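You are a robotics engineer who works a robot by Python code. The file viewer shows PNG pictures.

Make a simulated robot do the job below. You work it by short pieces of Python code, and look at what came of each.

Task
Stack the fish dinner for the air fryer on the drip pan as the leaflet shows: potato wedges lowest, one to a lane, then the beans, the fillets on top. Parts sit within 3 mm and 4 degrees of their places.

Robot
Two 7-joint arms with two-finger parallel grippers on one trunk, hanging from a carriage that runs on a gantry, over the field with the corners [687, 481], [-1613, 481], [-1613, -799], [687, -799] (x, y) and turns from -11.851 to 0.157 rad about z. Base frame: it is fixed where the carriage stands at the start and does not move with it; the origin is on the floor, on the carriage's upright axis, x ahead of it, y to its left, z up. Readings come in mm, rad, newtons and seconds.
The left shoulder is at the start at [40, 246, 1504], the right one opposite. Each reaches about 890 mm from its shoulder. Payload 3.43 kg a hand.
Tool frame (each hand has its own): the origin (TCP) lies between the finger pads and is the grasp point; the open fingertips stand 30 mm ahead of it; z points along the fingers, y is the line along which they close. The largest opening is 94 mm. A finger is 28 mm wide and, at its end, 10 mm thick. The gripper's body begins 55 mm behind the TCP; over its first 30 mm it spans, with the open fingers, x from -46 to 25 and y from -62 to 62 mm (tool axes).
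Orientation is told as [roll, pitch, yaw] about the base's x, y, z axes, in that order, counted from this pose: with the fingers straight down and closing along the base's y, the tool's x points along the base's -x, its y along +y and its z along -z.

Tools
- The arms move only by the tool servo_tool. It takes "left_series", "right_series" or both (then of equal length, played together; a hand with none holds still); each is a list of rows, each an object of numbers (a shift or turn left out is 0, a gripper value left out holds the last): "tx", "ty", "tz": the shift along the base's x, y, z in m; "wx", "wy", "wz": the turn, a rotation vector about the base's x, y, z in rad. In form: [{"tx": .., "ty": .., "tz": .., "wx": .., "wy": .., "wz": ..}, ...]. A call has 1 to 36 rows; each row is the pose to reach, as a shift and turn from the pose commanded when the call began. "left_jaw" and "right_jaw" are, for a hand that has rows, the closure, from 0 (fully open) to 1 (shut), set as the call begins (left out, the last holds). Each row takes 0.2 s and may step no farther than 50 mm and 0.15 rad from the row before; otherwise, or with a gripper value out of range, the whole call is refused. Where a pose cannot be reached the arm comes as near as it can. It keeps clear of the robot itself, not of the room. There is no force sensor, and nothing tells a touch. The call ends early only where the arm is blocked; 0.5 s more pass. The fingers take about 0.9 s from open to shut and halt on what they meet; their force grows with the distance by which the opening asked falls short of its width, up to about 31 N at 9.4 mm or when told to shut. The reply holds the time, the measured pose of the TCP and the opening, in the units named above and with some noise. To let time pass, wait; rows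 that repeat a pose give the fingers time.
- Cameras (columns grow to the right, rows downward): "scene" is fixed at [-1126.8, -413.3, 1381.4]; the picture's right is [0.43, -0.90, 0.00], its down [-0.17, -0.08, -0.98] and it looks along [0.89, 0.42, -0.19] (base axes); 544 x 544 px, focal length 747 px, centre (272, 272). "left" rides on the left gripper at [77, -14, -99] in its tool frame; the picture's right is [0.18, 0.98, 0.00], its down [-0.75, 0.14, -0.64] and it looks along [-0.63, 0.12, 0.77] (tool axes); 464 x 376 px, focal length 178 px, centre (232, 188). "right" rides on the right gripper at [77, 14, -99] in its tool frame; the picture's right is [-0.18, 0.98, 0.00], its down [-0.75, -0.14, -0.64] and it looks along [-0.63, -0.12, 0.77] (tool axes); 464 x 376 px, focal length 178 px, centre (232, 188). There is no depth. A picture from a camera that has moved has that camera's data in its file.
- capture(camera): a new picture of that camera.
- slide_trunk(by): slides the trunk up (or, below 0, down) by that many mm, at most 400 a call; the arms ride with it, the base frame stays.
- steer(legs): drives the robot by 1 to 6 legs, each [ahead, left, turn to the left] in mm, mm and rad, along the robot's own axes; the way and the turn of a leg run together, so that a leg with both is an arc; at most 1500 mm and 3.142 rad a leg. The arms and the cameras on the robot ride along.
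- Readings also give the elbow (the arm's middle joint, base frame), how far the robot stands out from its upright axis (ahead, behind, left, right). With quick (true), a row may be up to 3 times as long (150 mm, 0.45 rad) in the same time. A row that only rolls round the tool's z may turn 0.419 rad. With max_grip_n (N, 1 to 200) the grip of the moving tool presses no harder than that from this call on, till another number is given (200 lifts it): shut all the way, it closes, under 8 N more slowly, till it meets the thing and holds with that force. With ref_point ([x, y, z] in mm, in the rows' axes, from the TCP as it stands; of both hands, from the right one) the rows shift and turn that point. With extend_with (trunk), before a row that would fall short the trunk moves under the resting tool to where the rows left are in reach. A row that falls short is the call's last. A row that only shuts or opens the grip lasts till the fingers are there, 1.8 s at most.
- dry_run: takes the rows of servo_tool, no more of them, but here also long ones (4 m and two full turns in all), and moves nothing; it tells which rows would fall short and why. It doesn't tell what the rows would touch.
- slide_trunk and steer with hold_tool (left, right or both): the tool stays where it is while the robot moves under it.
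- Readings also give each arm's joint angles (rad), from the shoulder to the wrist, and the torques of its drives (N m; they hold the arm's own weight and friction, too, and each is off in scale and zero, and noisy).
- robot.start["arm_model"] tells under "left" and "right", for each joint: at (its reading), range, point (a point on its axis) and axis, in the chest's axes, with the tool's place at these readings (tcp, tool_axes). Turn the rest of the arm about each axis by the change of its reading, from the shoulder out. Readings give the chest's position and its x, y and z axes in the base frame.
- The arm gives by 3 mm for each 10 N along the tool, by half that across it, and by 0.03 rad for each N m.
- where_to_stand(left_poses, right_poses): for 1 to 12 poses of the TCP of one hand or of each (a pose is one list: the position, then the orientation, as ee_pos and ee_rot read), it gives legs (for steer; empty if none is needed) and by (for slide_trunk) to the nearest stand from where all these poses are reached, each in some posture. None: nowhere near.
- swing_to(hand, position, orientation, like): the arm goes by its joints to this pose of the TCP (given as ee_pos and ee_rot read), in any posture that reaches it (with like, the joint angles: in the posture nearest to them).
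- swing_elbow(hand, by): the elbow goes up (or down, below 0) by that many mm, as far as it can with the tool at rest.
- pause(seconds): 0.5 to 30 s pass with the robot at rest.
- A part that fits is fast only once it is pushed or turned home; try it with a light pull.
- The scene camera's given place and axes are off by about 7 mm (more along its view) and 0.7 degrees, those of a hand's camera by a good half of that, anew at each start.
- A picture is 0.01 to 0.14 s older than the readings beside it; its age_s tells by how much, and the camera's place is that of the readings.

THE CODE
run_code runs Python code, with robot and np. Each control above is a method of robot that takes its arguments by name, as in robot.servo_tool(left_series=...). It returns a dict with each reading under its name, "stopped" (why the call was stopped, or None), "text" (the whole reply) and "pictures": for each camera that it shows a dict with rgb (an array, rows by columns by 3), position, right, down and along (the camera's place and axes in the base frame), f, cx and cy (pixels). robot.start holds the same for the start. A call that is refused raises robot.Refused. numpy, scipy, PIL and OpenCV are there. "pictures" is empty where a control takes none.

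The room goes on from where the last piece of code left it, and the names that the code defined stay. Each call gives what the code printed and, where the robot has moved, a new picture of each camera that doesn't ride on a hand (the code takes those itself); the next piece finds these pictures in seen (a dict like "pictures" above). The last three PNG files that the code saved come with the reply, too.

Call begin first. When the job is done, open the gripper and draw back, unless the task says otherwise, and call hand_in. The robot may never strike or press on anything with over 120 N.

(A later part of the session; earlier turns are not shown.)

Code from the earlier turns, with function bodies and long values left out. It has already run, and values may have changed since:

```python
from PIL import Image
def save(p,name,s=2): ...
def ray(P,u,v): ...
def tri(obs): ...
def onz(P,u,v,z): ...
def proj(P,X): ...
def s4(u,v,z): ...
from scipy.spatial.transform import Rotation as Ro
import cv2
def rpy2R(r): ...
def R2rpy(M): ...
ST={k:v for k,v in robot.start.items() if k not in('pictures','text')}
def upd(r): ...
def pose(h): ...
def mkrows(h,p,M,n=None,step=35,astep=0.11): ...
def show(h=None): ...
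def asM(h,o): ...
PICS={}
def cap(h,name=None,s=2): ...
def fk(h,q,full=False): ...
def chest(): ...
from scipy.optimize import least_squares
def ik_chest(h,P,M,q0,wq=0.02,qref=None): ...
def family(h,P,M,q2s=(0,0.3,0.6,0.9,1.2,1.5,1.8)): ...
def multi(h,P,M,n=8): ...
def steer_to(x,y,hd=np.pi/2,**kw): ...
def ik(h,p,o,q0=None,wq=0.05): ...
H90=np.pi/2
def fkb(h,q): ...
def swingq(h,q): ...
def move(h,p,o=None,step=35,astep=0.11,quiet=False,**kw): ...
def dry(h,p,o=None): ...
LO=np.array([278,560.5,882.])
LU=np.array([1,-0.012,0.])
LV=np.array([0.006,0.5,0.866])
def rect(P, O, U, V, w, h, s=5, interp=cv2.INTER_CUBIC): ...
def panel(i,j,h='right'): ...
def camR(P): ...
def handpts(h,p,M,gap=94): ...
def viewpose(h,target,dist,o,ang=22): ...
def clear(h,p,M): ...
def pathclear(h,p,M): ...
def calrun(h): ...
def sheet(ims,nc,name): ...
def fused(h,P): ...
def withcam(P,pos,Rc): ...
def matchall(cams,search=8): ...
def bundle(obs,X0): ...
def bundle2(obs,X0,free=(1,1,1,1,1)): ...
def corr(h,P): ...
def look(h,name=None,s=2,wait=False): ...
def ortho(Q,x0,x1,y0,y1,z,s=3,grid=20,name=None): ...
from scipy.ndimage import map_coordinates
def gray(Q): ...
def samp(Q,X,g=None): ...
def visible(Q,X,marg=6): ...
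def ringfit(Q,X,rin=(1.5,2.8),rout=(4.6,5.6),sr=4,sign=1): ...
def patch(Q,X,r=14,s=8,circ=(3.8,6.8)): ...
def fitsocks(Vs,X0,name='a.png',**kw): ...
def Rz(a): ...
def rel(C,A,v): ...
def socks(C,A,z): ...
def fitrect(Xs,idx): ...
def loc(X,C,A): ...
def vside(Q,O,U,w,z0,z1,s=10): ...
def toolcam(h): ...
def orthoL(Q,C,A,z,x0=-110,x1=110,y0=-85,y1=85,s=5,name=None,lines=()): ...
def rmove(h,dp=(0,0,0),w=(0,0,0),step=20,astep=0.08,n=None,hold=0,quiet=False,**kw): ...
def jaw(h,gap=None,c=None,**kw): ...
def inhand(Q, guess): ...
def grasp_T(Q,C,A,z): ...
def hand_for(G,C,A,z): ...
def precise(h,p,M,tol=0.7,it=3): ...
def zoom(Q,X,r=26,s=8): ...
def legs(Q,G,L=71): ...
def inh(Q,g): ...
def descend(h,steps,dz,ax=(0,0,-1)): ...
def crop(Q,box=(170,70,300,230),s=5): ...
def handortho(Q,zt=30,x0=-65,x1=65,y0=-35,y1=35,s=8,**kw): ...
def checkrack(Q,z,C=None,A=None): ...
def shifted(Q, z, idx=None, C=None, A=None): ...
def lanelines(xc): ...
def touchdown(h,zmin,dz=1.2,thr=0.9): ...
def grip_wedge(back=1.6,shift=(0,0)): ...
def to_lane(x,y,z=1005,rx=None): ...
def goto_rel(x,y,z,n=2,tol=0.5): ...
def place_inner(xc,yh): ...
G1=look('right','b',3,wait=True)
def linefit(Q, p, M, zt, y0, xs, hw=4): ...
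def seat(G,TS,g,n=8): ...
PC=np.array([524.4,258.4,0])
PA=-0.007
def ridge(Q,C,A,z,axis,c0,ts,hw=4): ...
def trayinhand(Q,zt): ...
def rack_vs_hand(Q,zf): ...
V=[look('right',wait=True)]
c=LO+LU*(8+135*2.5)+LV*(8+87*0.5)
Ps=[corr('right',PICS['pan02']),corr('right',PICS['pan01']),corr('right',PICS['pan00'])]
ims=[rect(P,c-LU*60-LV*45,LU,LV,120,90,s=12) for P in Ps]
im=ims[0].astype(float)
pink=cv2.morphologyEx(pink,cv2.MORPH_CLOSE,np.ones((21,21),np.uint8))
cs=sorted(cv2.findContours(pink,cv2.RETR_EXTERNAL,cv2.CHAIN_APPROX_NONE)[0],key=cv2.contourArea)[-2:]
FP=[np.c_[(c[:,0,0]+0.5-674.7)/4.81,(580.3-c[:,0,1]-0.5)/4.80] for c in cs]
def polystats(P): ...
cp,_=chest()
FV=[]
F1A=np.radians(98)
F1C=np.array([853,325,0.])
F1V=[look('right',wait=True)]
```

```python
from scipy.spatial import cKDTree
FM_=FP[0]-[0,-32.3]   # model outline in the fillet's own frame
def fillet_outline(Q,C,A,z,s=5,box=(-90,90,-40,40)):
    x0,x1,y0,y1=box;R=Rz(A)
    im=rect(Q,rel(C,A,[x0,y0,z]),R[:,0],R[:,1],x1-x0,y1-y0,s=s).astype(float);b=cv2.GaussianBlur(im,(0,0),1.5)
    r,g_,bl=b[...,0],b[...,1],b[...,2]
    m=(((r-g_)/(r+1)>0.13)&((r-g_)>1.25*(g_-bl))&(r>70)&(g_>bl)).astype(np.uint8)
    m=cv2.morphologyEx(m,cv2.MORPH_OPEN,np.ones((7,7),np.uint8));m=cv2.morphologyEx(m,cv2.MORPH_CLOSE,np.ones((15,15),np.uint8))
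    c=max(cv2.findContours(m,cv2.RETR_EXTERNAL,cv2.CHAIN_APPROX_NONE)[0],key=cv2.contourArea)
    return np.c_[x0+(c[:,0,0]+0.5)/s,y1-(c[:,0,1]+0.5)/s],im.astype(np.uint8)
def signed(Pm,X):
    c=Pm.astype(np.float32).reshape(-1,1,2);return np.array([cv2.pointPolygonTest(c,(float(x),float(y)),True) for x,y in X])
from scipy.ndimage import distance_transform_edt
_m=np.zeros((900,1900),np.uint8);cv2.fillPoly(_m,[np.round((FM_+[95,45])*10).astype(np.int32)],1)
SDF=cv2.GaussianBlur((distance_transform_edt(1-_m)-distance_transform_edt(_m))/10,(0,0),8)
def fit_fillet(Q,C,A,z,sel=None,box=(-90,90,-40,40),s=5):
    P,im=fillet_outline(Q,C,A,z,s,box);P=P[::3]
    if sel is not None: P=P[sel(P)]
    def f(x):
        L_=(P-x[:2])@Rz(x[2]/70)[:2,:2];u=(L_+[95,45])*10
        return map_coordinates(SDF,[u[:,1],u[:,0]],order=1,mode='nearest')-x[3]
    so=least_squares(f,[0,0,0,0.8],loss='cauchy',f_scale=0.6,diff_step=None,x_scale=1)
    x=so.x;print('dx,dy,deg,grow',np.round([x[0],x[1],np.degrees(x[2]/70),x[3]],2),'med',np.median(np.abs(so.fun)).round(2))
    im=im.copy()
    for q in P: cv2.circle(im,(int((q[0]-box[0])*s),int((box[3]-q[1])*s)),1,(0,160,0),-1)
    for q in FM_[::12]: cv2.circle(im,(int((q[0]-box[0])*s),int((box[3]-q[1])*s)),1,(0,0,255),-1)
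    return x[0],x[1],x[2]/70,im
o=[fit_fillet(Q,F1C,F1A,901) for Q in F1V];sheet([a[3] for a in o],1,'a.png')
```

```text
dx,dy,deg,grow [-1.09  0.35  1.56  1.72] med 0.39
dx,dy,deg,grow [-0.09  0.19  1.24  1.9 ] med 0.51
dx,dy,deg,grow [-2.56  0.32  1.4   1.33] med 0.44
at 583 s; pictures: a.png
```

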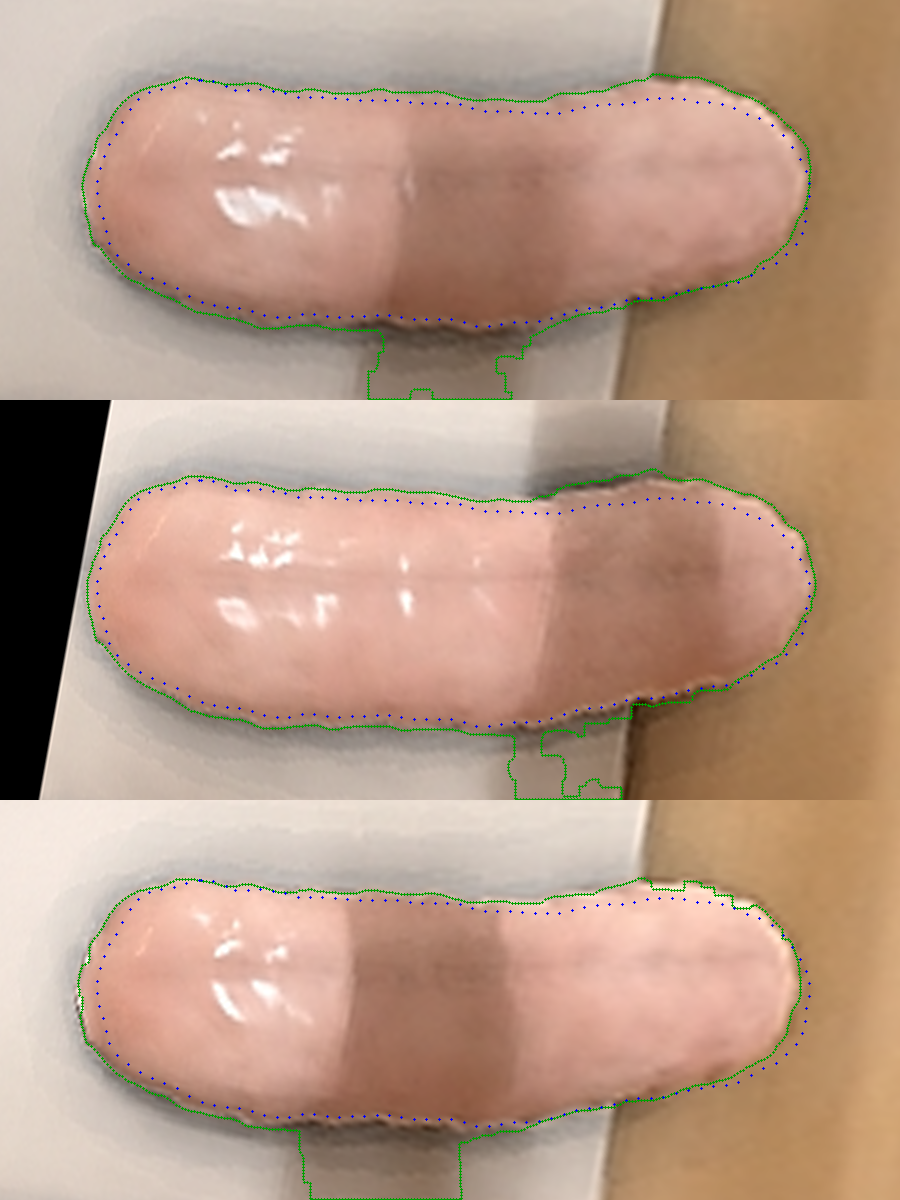

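```python
F1C=rel(F1C,F1A,[-0.3,0.3,0]);F1A+=0.024
jaw('right',gap=66)
M=rpy2R([0,0,F1A]);p=rel(F1C,F1A,[-1,-2.5,955])
move('right',p,M,step=12);Q=precise('right',p,M,it=2)
rmove('right',[0,0,-28],step=5)
Qa=look('right',wait=True);print(loc(Qa['hand'][0],F1C,F1A))
jaw('right',c=1,max_grip_n=10)
Q0=look('right',wait=True);print(ST['right_finger_gap'],Q0['hand'][0])
rmove('right',[0,0,10],step=2.5)
Q=look('right',wait=True);print(ST['right_finger_gap'])
zt=Q0['hand'][0][2]-899
def hfit(Q,zt,flip=False,**kw):
    p,M=Q['hand'];A=R2rpy(M)[2]+(np.pi if flip else 0);c=p+M@[0,0,zt];return fit_fillet(Q,c,A,c[2],**kw)
sel=lambda P:(P[:,0]<-18)|(P[:,0]>68)
o=[hfit(q,zt,sel=sel) for q in (Qa,Q0,Q)];sheet([a[3] for a in o],1,'a.png')
```

```text
right gap 66.1
right [857.6, 324.3, 953.7] [-0.006, -0.001, 1.735] gap 66.1 elb [861.5, -24.8, 1257.5] q [0.466, 0.042, -0.01, 0.881, -0.157, -1.342, -0.023]
err [ 0.6 -0.4  0.7] [ 0.0027  0.0068 -0.0006]
right [855.0, 325.0, 928.7] [0.007, -0.004, 1.733] gap 66.1 elb [858.9, -8.0, 1265.2] q [0.506, 0.038, -0.012, 0.737, -0.145, -1.237, -0.037]
[-9.00e-01 -2.20e+00  9.29e+02]
right gap 46.4
46.3 [856.43899973 324.50362067 930.37483331]
right [854.4, 323.5, 938.7] [0.005, -0.002, 1.734] gap 34.3 elb [859.8, -15.5, 1258.2] q [0.483, 0.038, -0.007, 0.803, -0.154, -1.283, -0.031]
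25.4
dx,dy,deg,grow [1.28 1.06 0.22 2.27] med 0.6
dx,dy,deg,grow [0.23 1.37 1.09 1.73] med 0.35
dx,dy,deg,grow [-3.11  3.98  0.36 -0.06] med 0.32
at 596 s; pictures: scene, a.png
```

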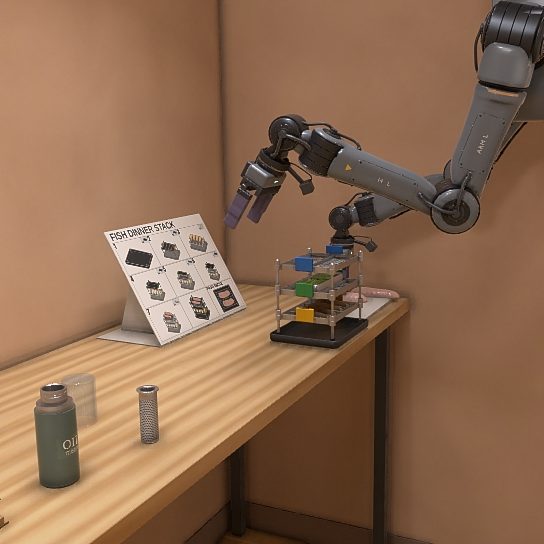

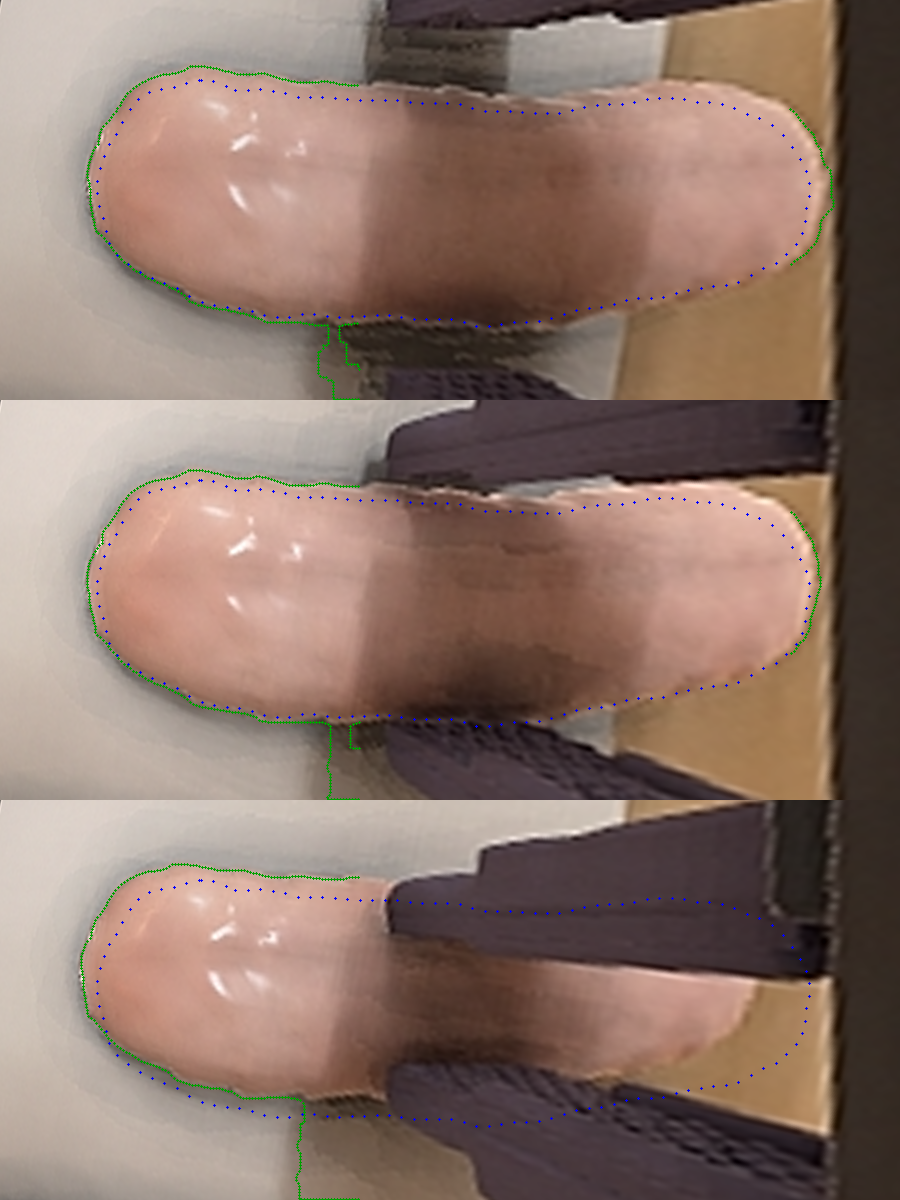

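```python
jaw('right',gap=66)
Q=look('right',wait=True);dx,dy,da,im=fit_fillet(Q,F1C,F1A,898,sel=sel)
F1C=rel(F1C,F1A,[dx,dy,0]);F1A+=da
M=rpy2R([0,0,F1A]);p=rel(F1C,F1A,[-1,-2.0,935])
Q=precise('right',p,M,it=2)
rmove('right',[0,0,-12],step=3)
Qa=touchdown('right',914)
rmove('right',[0,0,1.6],quiet=True)
jaw('right',c=1,max_grip_n=10)
Q0=look('right',wait=True);print(ST['right_finger_gap'],Q0['hand'][0])
rmove('right',[0,0,8],step=2)
Q=look('right',wait=True);print(ST['right_finger_gap'])
zt=Q0['hand'][0][2]-898
o=[hfit(q,zt,sel=sel) for q in (Qa,Q0,Q)];sheet([a[3] for a in o],1,'a.png')
```

```text
right gap 66.4
dx,dy,deg,grow [-1.87  7.01  0.67  1.52] med 0.31
err [-0.  -0.4  0.6] [-0.0045  0.0007 -0.002 ]
right [847.4, 320.2, 922.8] [0.003, 0.004, 1.744] gap 66.4 elb [857.7, -4.0, 1264.9] q [0.511, 0.033, -0.033, 0.716, -0.138, -1.227, -0.033]
921.9 [848.6 320.4 921.8] [ 0.24 -0.23]
920.7 [848.1 320.5 920.7] [ 0.23 -0.26]
919.5 [848.1 320.6 920.4] [1.76 0.03]
918.3 [848.1 320.6 920.4] [1.85 0.03]
917.1 [848.1 320.7 920.4] [3.45 0.48]
915.9 [847.9 321.9 920.5] [5.02 1.61]
right gap 51.0
51.0 [848.9293922  321.39569676 920.42537168]
right [847.5, 319.9, 924.4] [0.0, -0.002, 1.739] gap 50.7 elb [856.0, -9.8, 1260.8] q [0.497, 0.033, -0.033, 0.744, -0.138, -1.236, -0.03]
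50.7
dx,dy,deg,grow [ 0.85  0.26 -1.69  1.65] med 0.42
dx,dy,deg,grow [ 1.51  0.37 -1.47  1.71] med 0.43
dx,dy,deg,grow [ 1.51  0.8  -0.59  1.86] med 0.38
at 611 s; pictures: scene, a.png
```

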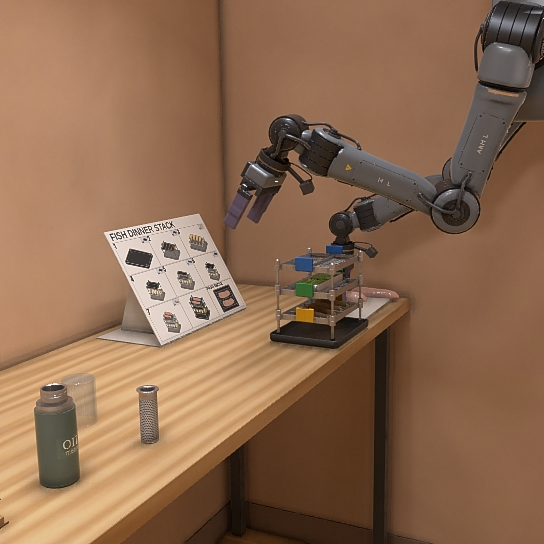

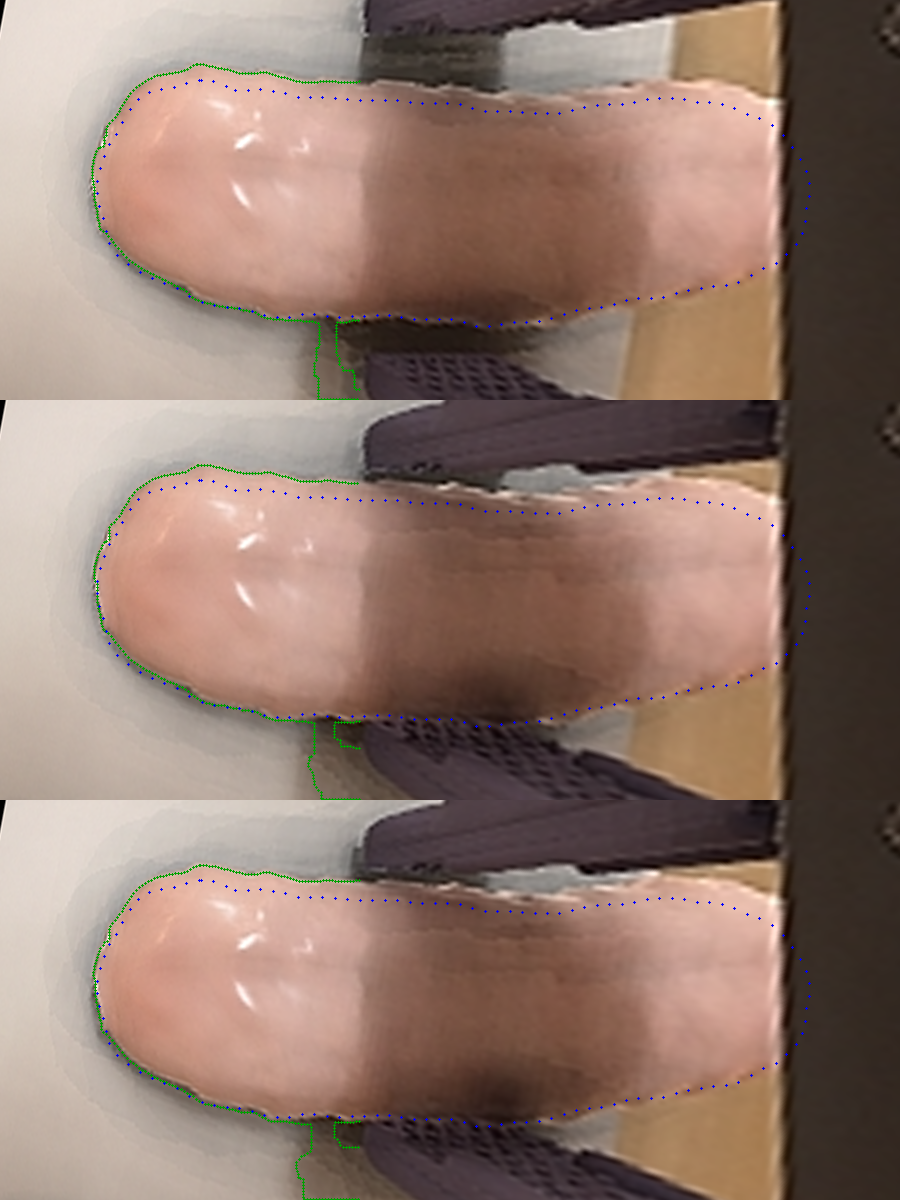

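```python
rmove('right',[0,0,25],step=5)
Q=look('right',wait=True);print(ST['right_finger_gap'])
sel2=lambda P:((P[:,0]<-27)|((P[:,0]>28)&(P[:,0]<60)))
o=[hfit(Q,z,sel=sel2) for z in (22,25,28)];sheet([a[3] for a in o],1,'a.png')
```

```text
right [847.3, 319.5, 949.7] [0.0, 0.001, 1.743] gap 50.7 elb [856.9, -24.3, 1254.2] q [0.454, 0.031, -0.016, 0.888, -0.157, -1.337, -0.021]
50.7
dx,dy,deg,grow [1.54 1.21 1.5  2.67] med 0.51
dx,dy,deg,grow [2.51 0.75 1.34 3.35] med 0.41
dx,dy,deg,grow [3.49 0.25 1.36 4.14] med 0.42
at 613 s; pictures: scene, a.png
```

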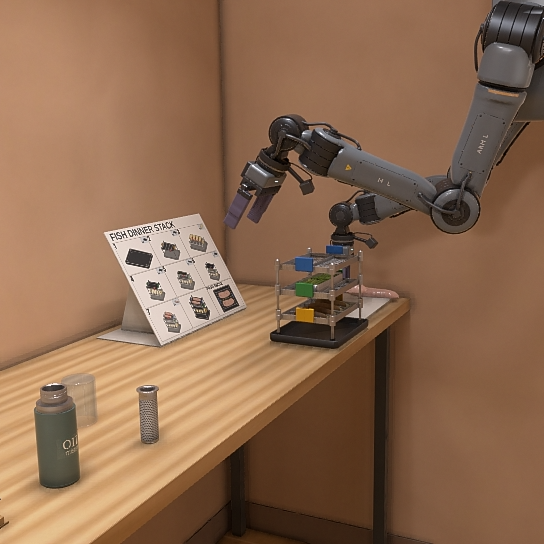

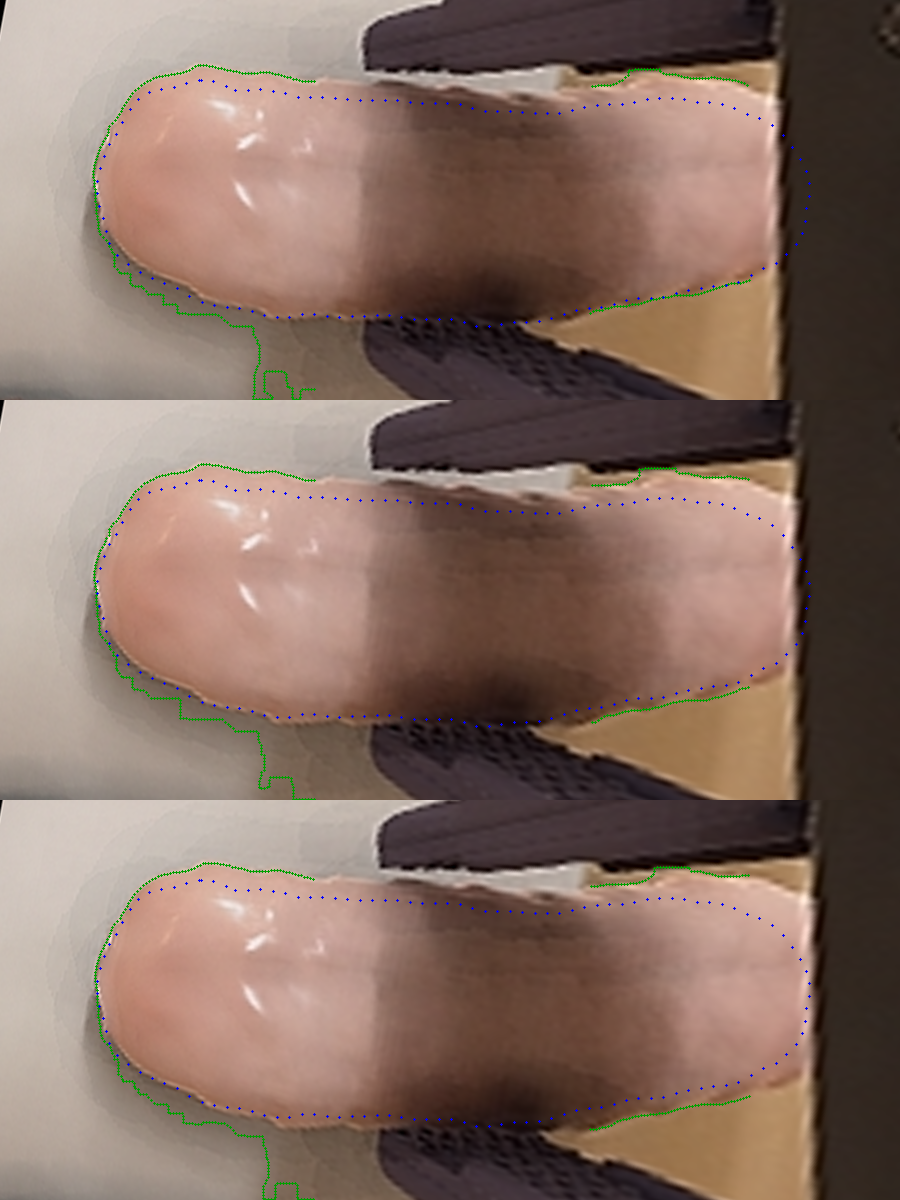

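```python
rmove('right',[-20,-10,185],step=15)
p,M=pose('right');move('right',p,[0,0,PA-0.019],astep=0.08)
Q=look('right',wait=True);print(ST['right_finger_gap'])
steer_to(290,-270);show('right')
M=rpy2R([0,0,PA-0.019]);p=rel(PC,PA,[-1.8,29.7,1126])
move('right',p,M,step=10);Q=precise('right',p,M,it=2);checkrack(Q,1077.6);save(Q,'b.png',3)
o=hfit(Q,22,sel=sel2);Image.fromarray(o[3]).save('a.png')
```

```text
STOPPED: stopped in row 5 (right hand): the arm was blocked; the commanded pose is now the measured one
right [840.6, 317.0, 1000.8] [0.001, 0.001, 1.744] gap 50.7 elb [950.0, 79.7, 1380.2] q [1.023, 0.407, -1.408, 0.836, -1.171, -0.318, 1.719]
STOPPED: stopped in row 16 (right hand): the arm was blocked; the commanded pose is now the measured one
OFF 9.7 0.69 []
right [832.5, 321.2, 1004.0] [0.004, -0.002, 0.664] gap 50.7 elb [943.8, 66.4, 1355.6] q [0.915, 0.375, -1.1, 0.796, -1.23, -0.545, 2.653]
50.7
STOPPED: stopped in leg 1: the robot was blocked; the commanded pose is now the measured one
robot [437.8, -258.6, 1.57] [440.6, -254.9, 1543.7]
right [683.5, 303.4, 1003.8] [0.001, -0.005, 0.651] gap 50.7 elb [788.6, 51.5, 1354.1] q [0.913, 0.386, -1.094, 0.798, -1.232, -0.546, 2.656]
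right [526.2, 288.6, 1128.0] [0.004, -0.004, -0.03] gap 9.4 elb [632.2, -51.7, 1247.5] q [0.419, -0.14, -0.26, 1.403, -0.077, -1.843, 1.965]
err [-1.5 -0.3 -0.4] [ 0.0012 -0.      0.0042]
  socket 0 [1.1 0.1 0. ] 0.03
dx,dy,deg,grow [ 5.7  28.8  12.71  2.19] med 2.31
at 639 s; pictures: scene, b.png, a.png
```

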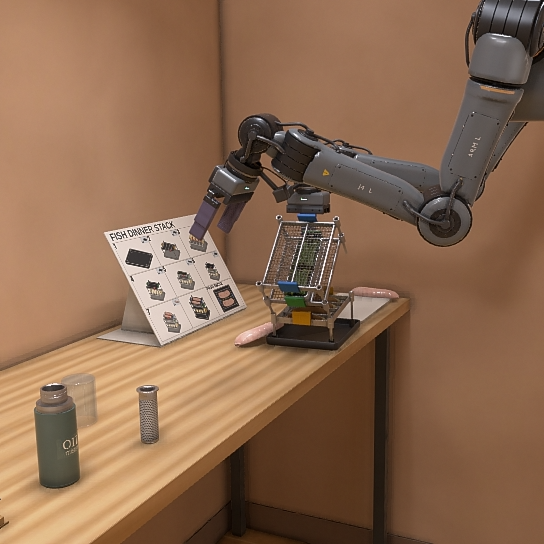

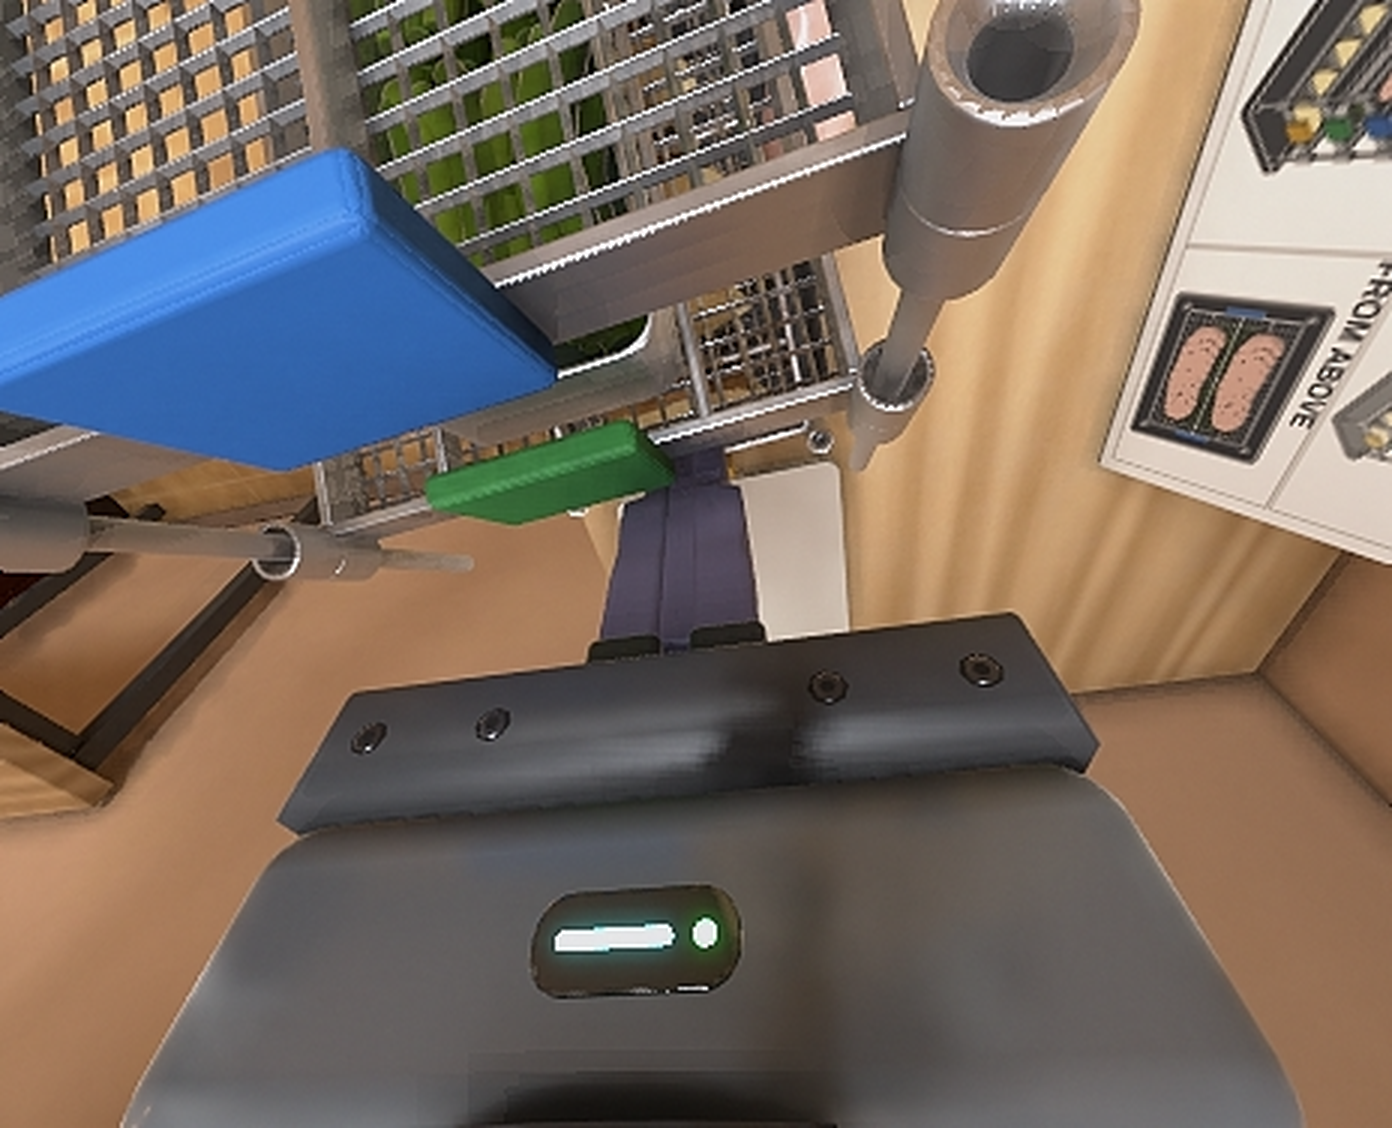

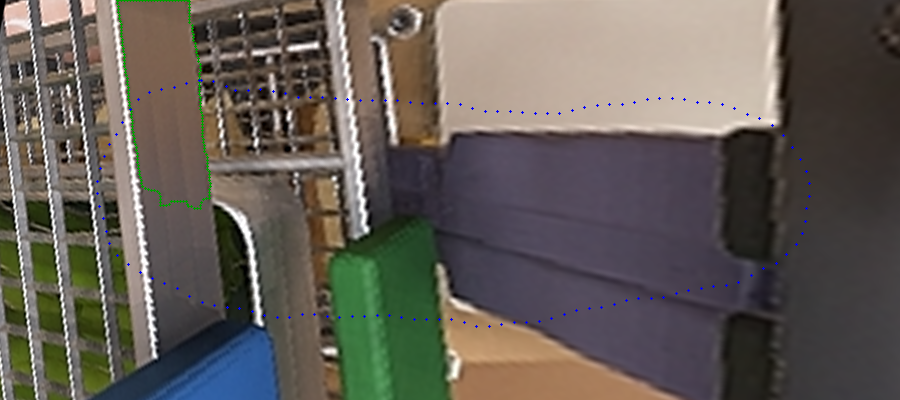

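```python
class Halt(Exception): pass
def upd(r):
    for k,v in r.items():
        if k not in('pictures','text'): ST[k]=v
    if r.get('stopped'): show(); raise Halt(r['stopped'])
    return r
def move(h,p,o=None,step=35,astep=0.11,quiet=False,**kw):
    M=asM(h,o);rows=mkrows(h,p,M,step=step,astep=astep)
    r=upd(robot.servo_tool(**{h+'_series':rows},**kw));p1,M1=pose(h)
    e=np.linalg.norm(p1-p);ea=np.linalg.norm(Ro.from_matrix(M1@M.T).as_rotvec())
    if e>7 or ea>0.04: show(h);raise Halt('fell short %.1f %.3f'%(e,ea))
    if not quiet: show(h)
    return r
def rmove(h,dp=(0,0,0),w=(0,0,0),step=20,astep=0.08,n=None,hold=0,quiet=False,tol=9,**kw):
    dp=np.array(dp,float);w=np.array(w,float);p0,M0=pose(h)
    if n is None: n=max(1,int(np.ceil(max(np.linalg.norm(dp)/step,np.linalg.norm(w)/astep))))
    rows=[dict(zip(('tx','ty','tz','wx','wy','wz'),map(float,np.r_[dp*i/n/1000,w*i/n]))) for i in list(range(1,n+1))+[n]*hold]
    r=upd(robot.servo_tool(**{h+'_series':rows},**kw));p1,M1=pose(h)
    e=np.linalg.norm(p1-p0-dp);ea=np.linalg.norm(Ro.from_matrix(M1@M0.T@Ro.from_rotvec(-w).as_matrix()).as_rotvec())
    if 'ref_point' not in kw and (e>tol or ea>0.05): show(h);raise Halt('fell short %.1f %.3f'%(e,ea))
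    if not quiet: show(h)
    return r
show();print(ST['right_joint torques'],ST['chest position'])
Sn=cap('scene');Image.fromarray(Sn['rgb']).crop((220,170,410,360)).resize((1330,1330),Image.LANCZOS).save('a.png')
QL0=look('left','b',3)
```

```text
left [109.1, 303.5, 1209.4] [0.002, -0.549, 1.569] gap 94.2 elb [224.5, -103.5, 1222.2] q [0.241, -0.11, 0.347, 1.89, -0.218, -1.564, -0.143]
right [521.7, 287.6, 1125.3] [0.001, -0.001, -0.023] gap 0.0 elb [632.1, -53.1, 1251.3] q [0.415, -0.143, -0.262, 1.401, -0.079, -1.84, 1.963]
[20.48, -7.62, 0.18, 7.12, -0.34, 0.17, 0.09] [440.6, -254.6, 1543.3]
at 639 s; pictures: a.png, b.png
```

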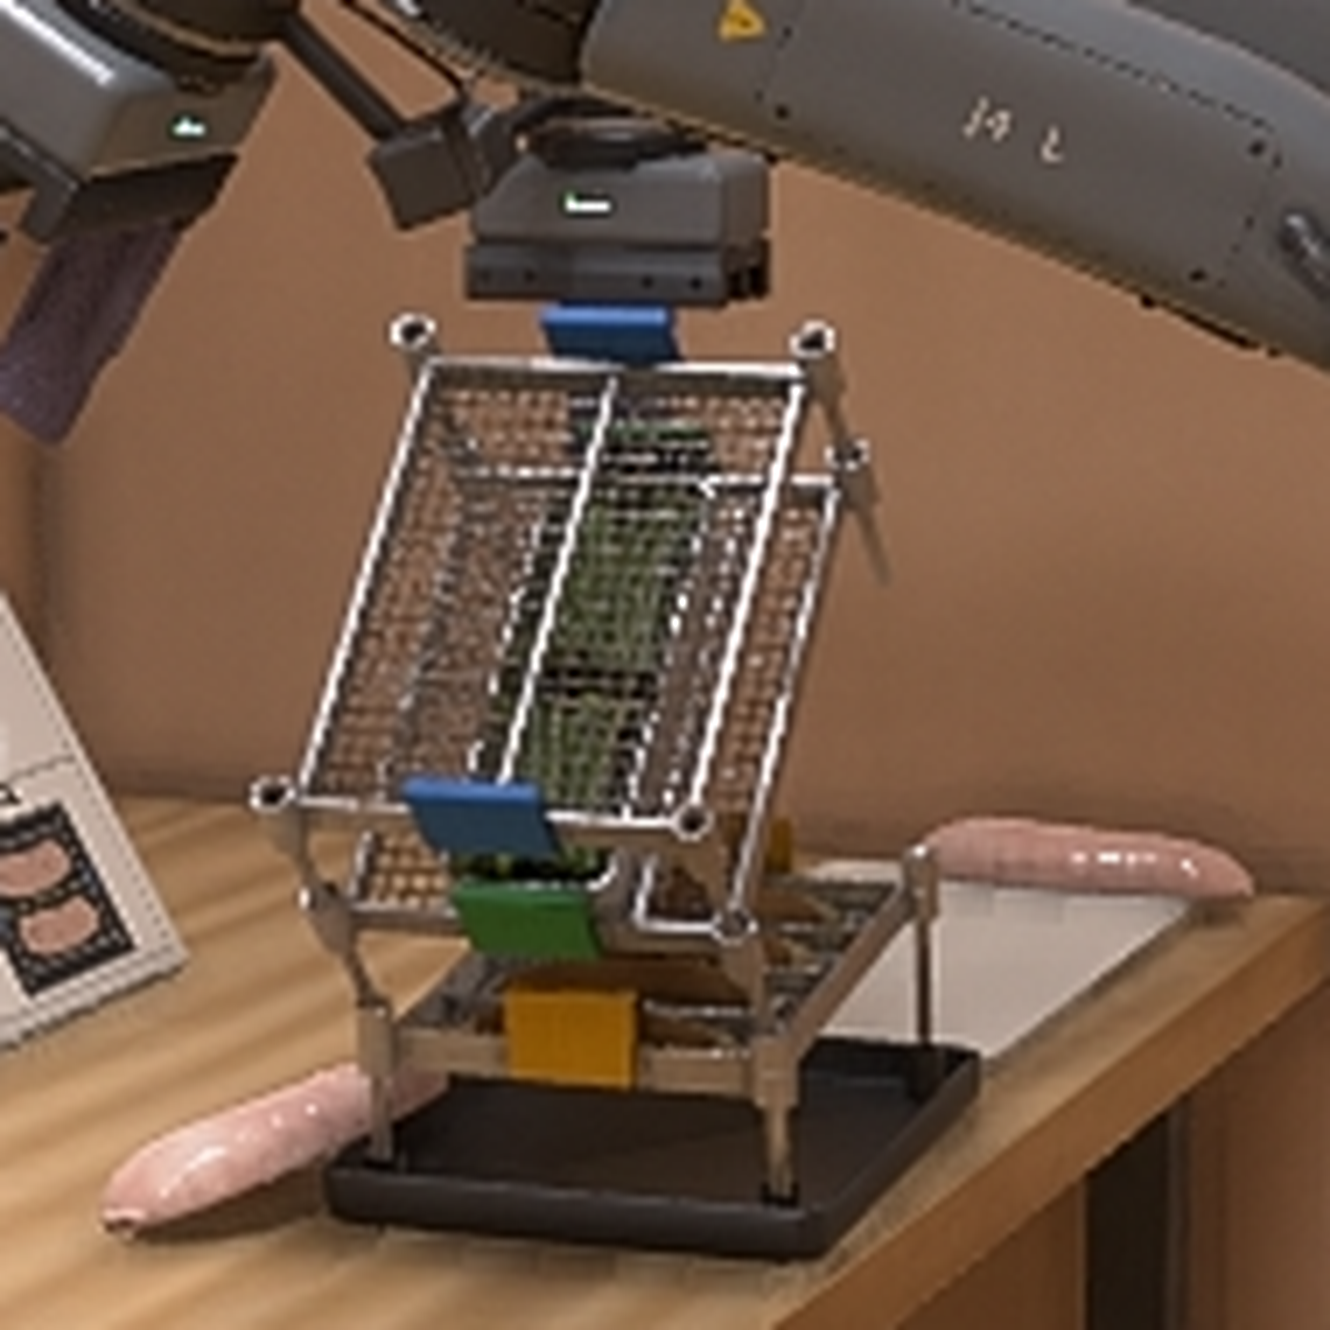

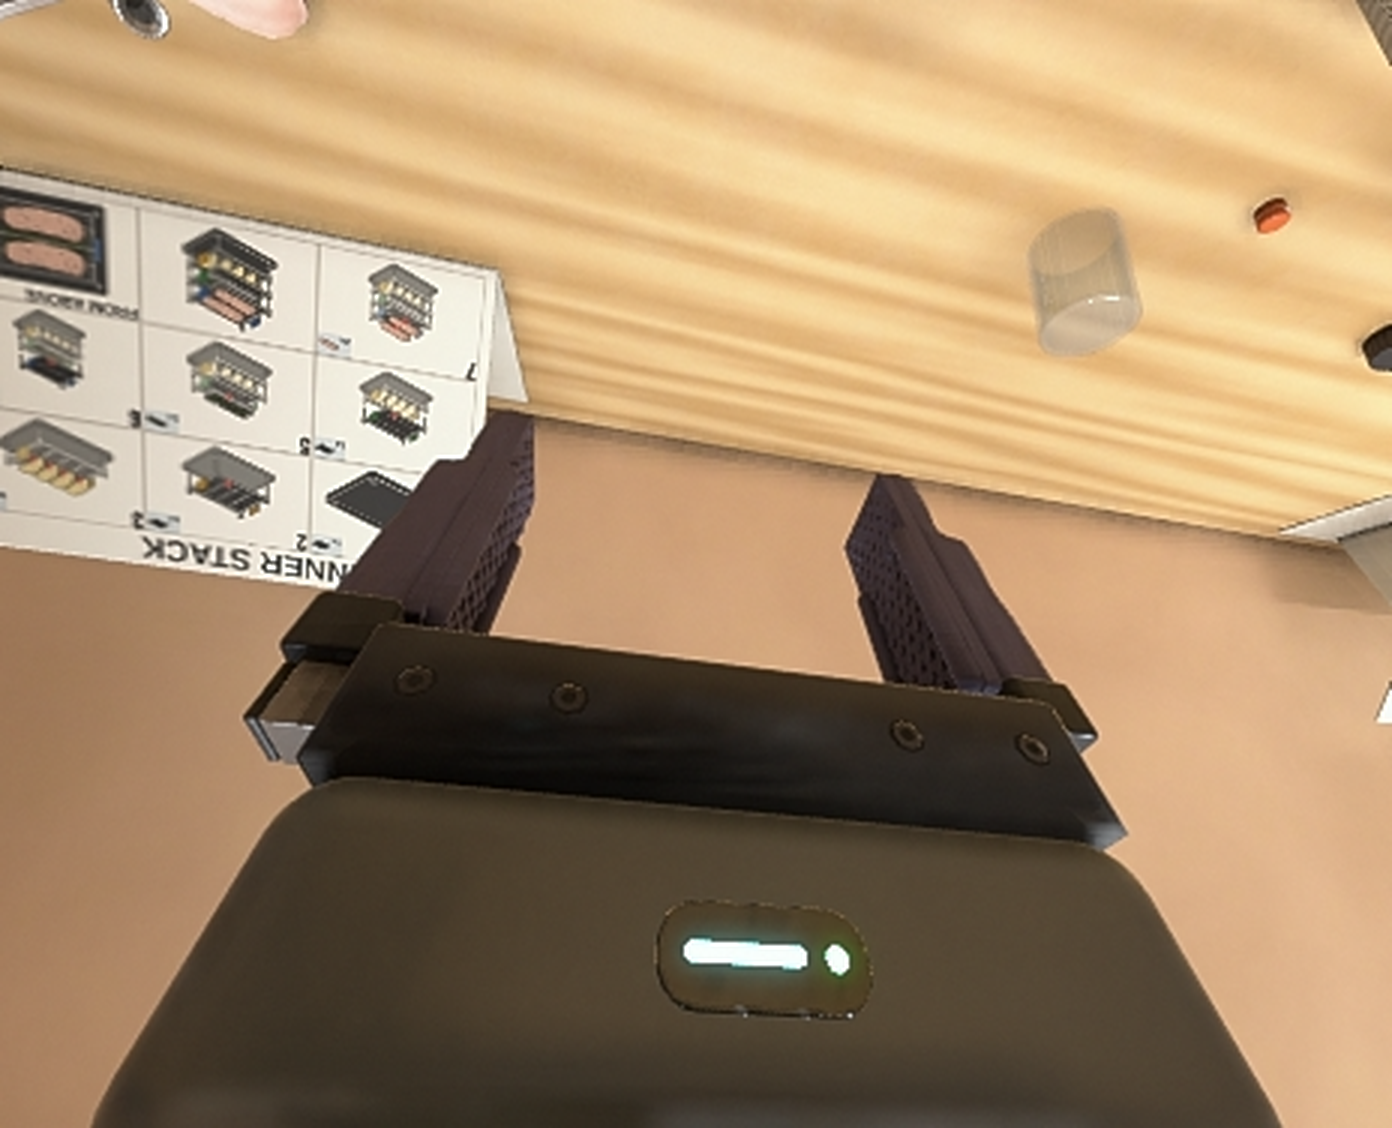

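```python
QR0=look('right');S_t=Sn
def pnp(obs,x0):
    def f(x):
        R=Ro.from_rotvec(x[3:]/100).as_matrix();return np.concatenate([(proj(P,R@np.array(m,float)+x[:3])-uv)*w for P,m,uv,w in obs])
    s=least_squares(f,x0);print('res',s.fun.round(1));return s.x[:3],Ro.from_rotvec(s.x[3:]/100).as_matrix()
def r3(u,v): return np.array([u,v])/3
def s7(u,v): return np.array([220+u/7,170+v/7])
# green frame: origin at the centre of its socket tops
obs=[(QR0,[94,69,0],r3(896,378),1),(QR0,[94,69,-71],r3(860,467),1),(QR0,[94,-69,0],r3(278,552),1),(QR0,[94,-69,-71],r3(472,565),1),(QR0,[94,69,60],r3(1033,35),0.2)]
t,R=pnp(obs,np.r_[430,270,1070,0,-87,0]);print(t.round(1),np.degrees(Ro.from_matrix(R).as_euler('xyz')).round(1))
for m in ([-94,-69,-71],[-94,69,-71],[94,-69,-71],[94,69,-71],[90.3,0,-22],[97,22,-22],[97,22,9],[97,22,69]): print(m,(R@np.array(m)+t).round(1))
print('yellow',onz(QR0,*r3(820,440),957.8),onz(QR0,*r3(577,512),957.8))
for m,uv in (([94,69,60],(412,330)),([94,-69,60],(813,340)),([-94,69,60],(272,795)),([-94,-69,60],(690,820)),([94,-69,0],(850,455)),([-94,-69,0],(735,925))): print(m,((proj(S_t,R@np.array(m)+t)-s7(*uv))).round(1))
print(QR0['hand'][0])
```

```text
res [ 0.1 -0.2  0.4 -0.  -0.  -0.1 -0.4  0.2 -0.3  0.4]
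[ 425.   258.5 1068.8] [  0.7 -44.5   5. ]
[-94, -69, -71] [414.3 189.1 951.7]
[-94, 69, -71] [401.1 326.5 952.8]
[94, -69, -71] [ 547.9  200.9 1083.4]
[94, 69, -71] [ 534.7  338.2 1084.5]
[90.3, 0, -22] [ 504.6  265.7 1116.3]
[97, 22, -22] [ 507.2  288.1 1121.2]
[97, 22, 9] [ 485.6  285.8 1143.3]
[97, 22, 69] [ 443.8  281.4 1186.1]
yellow [593.3 344.6 957.8] [611.9 195.4 957.8]
[94, 69, 60] [-4.3 -3.8]
[94, -69, 60] [-4.4 -2.3]
[-94, 69, 60] [-5.4 -3.9]
[-94, -69, 60] [-5.1 -2.5]
[94, -69, 0] [-5.3 -2.5]
[-94, -69, 0] [-6.3 -2.3]
[ 521.28739163  287.78815781 1125.58434458]
at 639 s; pictures: none, as the robot has not moved
```

```python
Pa=R@np.array([-94,-69,-71.])+t;Pb=R@np.array([-94,69,-71.])+t
AX=(Pb-Pa);AX[2]=0;AX/=np.linalg.norm(AX);PIV=(Pa+Pb)/2
H0p,H0M=QR0['hand']
def arcpose(deg):
    Rr=Ro.from_rotvec(AX*np.radians(deg)).as_matrix()
    slide=11*min(1,deg/22)
    return PIV+Rr@(H0p+np.array([0,0,slide])-PIV),Rr@H0M
def arcrows(d0,d1,n):
    p0,M0=arcpose(d0);rows=[]
    for d in np.linspace(d0,d1,n+1)[1:]:
        p,M=arcpose(d);rows.append(dict(zip(('tx','ty','tz','wx','wy','wz'),map(float,np.r_[(p-p0)/1000,Ro.from_matrix(M@M0.T).as_rotvec()]))))
    return rows
print(robot.dry_run(right_series=arcrows(0,48,24))['text'])
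q0=ST['right_joint angles']
for d in (0,10,20,30,40,46):
    p,M=arcpose(d);cp,cR=chest();q,e,mg,el=ik_chest('right',cR.T@(p-cp),cR.T@M,np.array(q0),wq=0.01,qref=np.array(q0));q0=q
    print(d,p.round(),q.round(2),round(e,3),round(mg,2),(cR@el+cp).round())
```

```text
every row is in reach
0 [ 521.  288. 1126.] [ 0.42 -0.14 -0.27  1.4  -0.08 -1.84  1.97] 0.0 0.17 [ 630.  -52. 1250.]
10 [ 550.  291. 1108.] [ 0.38 -0.22 -0.01  1.4  -0.11 -1.79  1.79] 0.0 0.18 [ 614.  -64. 1247.]
20 [ 577.  293. 1085.] [ 0.4  -0.29  0.27  1.34 -0.15 -1.76  1.61] 0.0 0.11 [ 597.  -60. 1254.]
30 [ 598.  295. 1054.] [ 0.48 -0.32  0.55  1.2  -0.19 -1.72  1.45] 0.0 0.08 [ 595.  -41. 1266.]
40 [ 612.  297. 1019.] [ 0.58 -0.28  0.8   0.97 -0.22 -1.68  1.32] 0.0 0.12 [ 616.  -14. 1278.]
46 [618. 297. 997.] [ 0.65 -0.2   0.92  0.75 -0.23 -1.63  1.25] 0.0 0.2 [ 646.    4. 1286.]
at 639 s; pictures: scene
```

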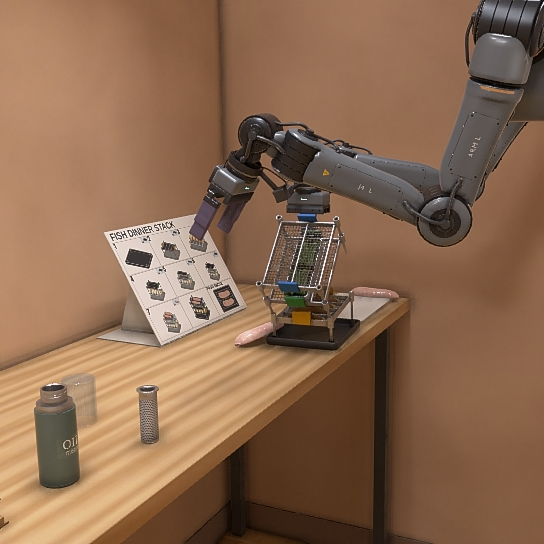

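```python
ARC=0
def arcto(d,per=1.0):
    global ARC
    upd(robot.servo_tool(right_series=arcrows(ARC,d,max(1,int(round(abs(d-ARC)/per))))));ARC=d
    p,M=arcpose(d);p1,M1=pose('right');print(d,(p1-p).round(1),ST['right_elbow'],ST['right_joint angles'],ST['right_joint torques'])
    if np.linalg.norm(p1-p)>7: raise Halt('off arc')
def scenecrop(name='a',box=(220,170,410,360),s=5):
    P=cap('scene');im=Image.fromarray(P['rgb']).crop(box).resize(((box[2]-box[0])*s,(box[3]-box[1])*s),Image.LANCZOS)
    if name: im.save(name+'.png')
    return np.array(im)
arcto(6);arcto(12)
Q=look('right','b',2,wait=True);scenecrop();
```

```text
6 [ 2.8 -2.4  0. ] [620.0, -64.8, 1245.0] [0.382, -0.187, -0.106, 1.412, -0.094, -1.81, 1.848] [19.63, -8.61, -0.86, 6.24, -0.48, 0.31, 0.04]
12 [ 1.4 -2.7 -0.9] [610.8, -69.4, 1247.2] [0.368, -0.22, 0.002, 1.401, 0.03, -1.782, 1.646] [22.03, -6.77, -0.82, 7.43, -0.54, 0.26, -0.02]
at 643 s; pictures: scene, b.png, a.png
```

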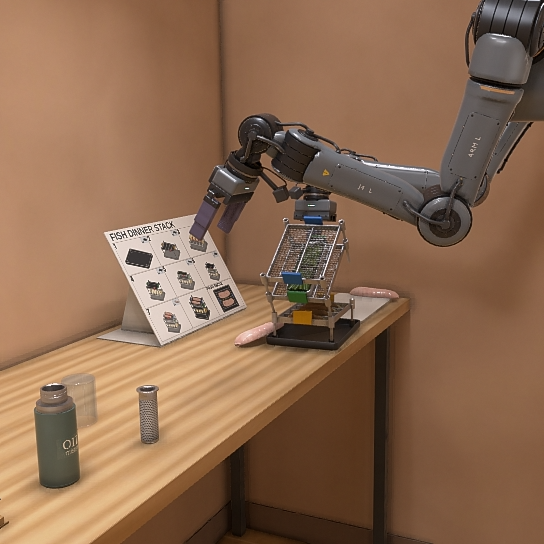

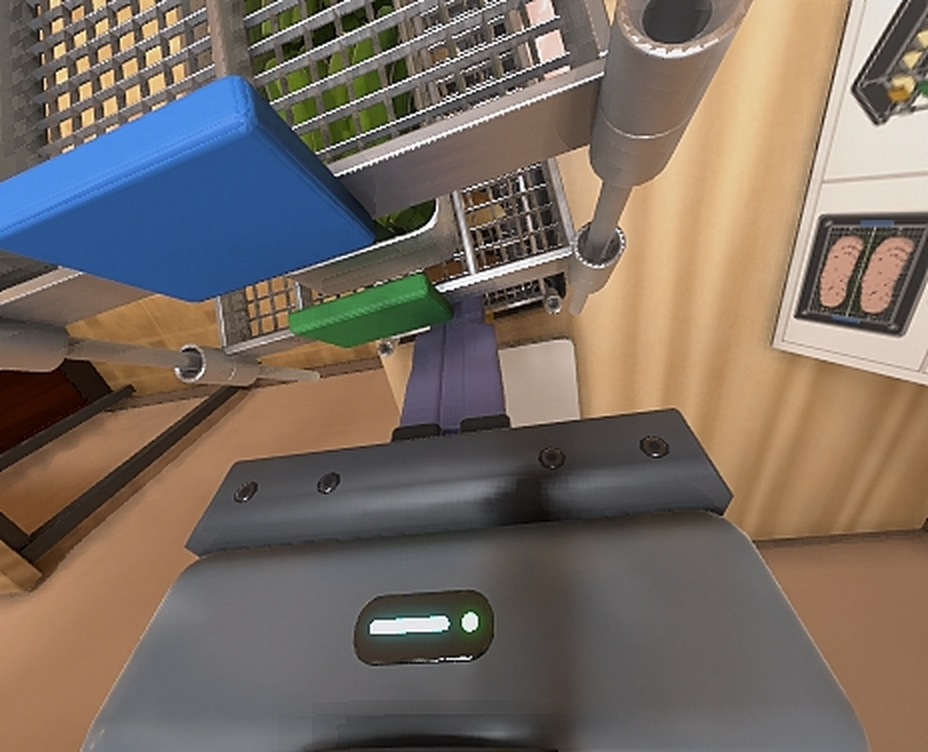

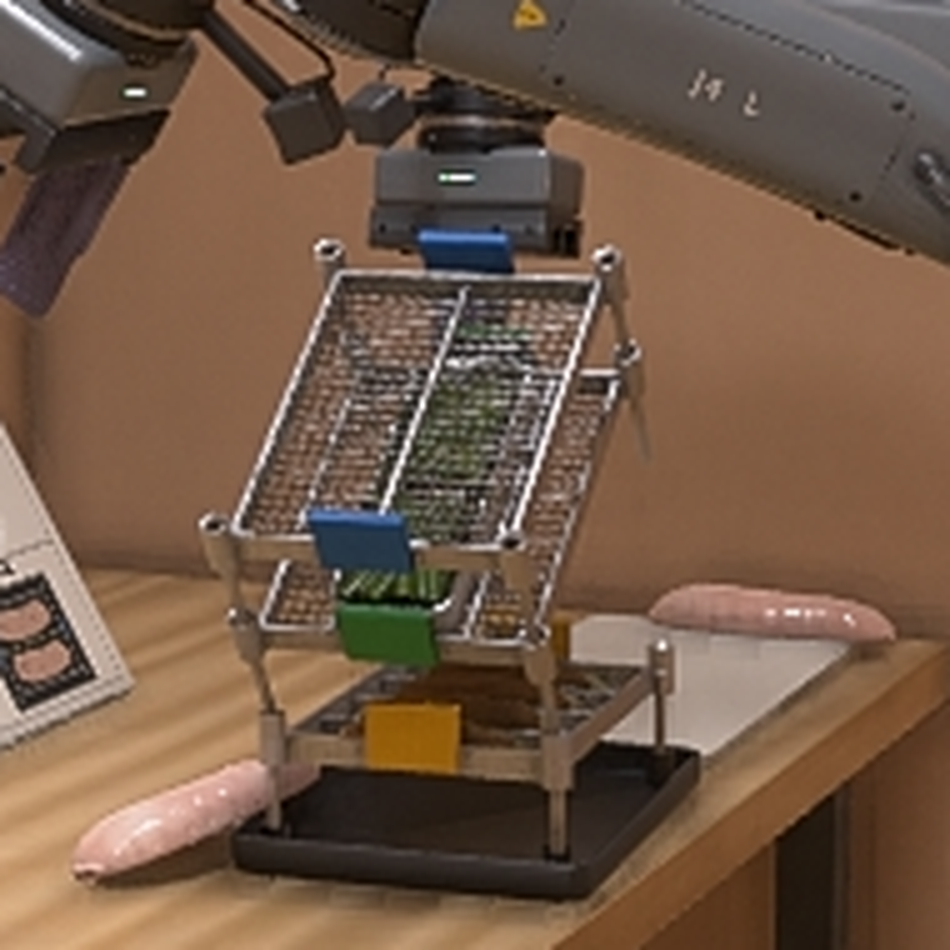

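```python
arcto(19);arcto(26)
Q=look('right','b',3,wait=True);scenecrop();
```

```text
19 [ 0.5 -2.3 -0.5] [608.4, -61.8, 1251.6] [0.4, -0.237, 0.061, 1.328, 0.469, -1.765, 1.171] [21.67, -5.66, -1.2, 7.22, -0.46, -0.01, 0.01]
26 [ 0.6 -2.4 -1.1] [601.9, -42.2, 1266.5] [0.473, -0.271, 0.215, 1.194, 0.723, -1.744, 0.812] [23.4, -5.31, -1.28, 6.08, -0.66, -0.28, 0.0]
at 648 s; pictures: scene, b.png, a.png
```

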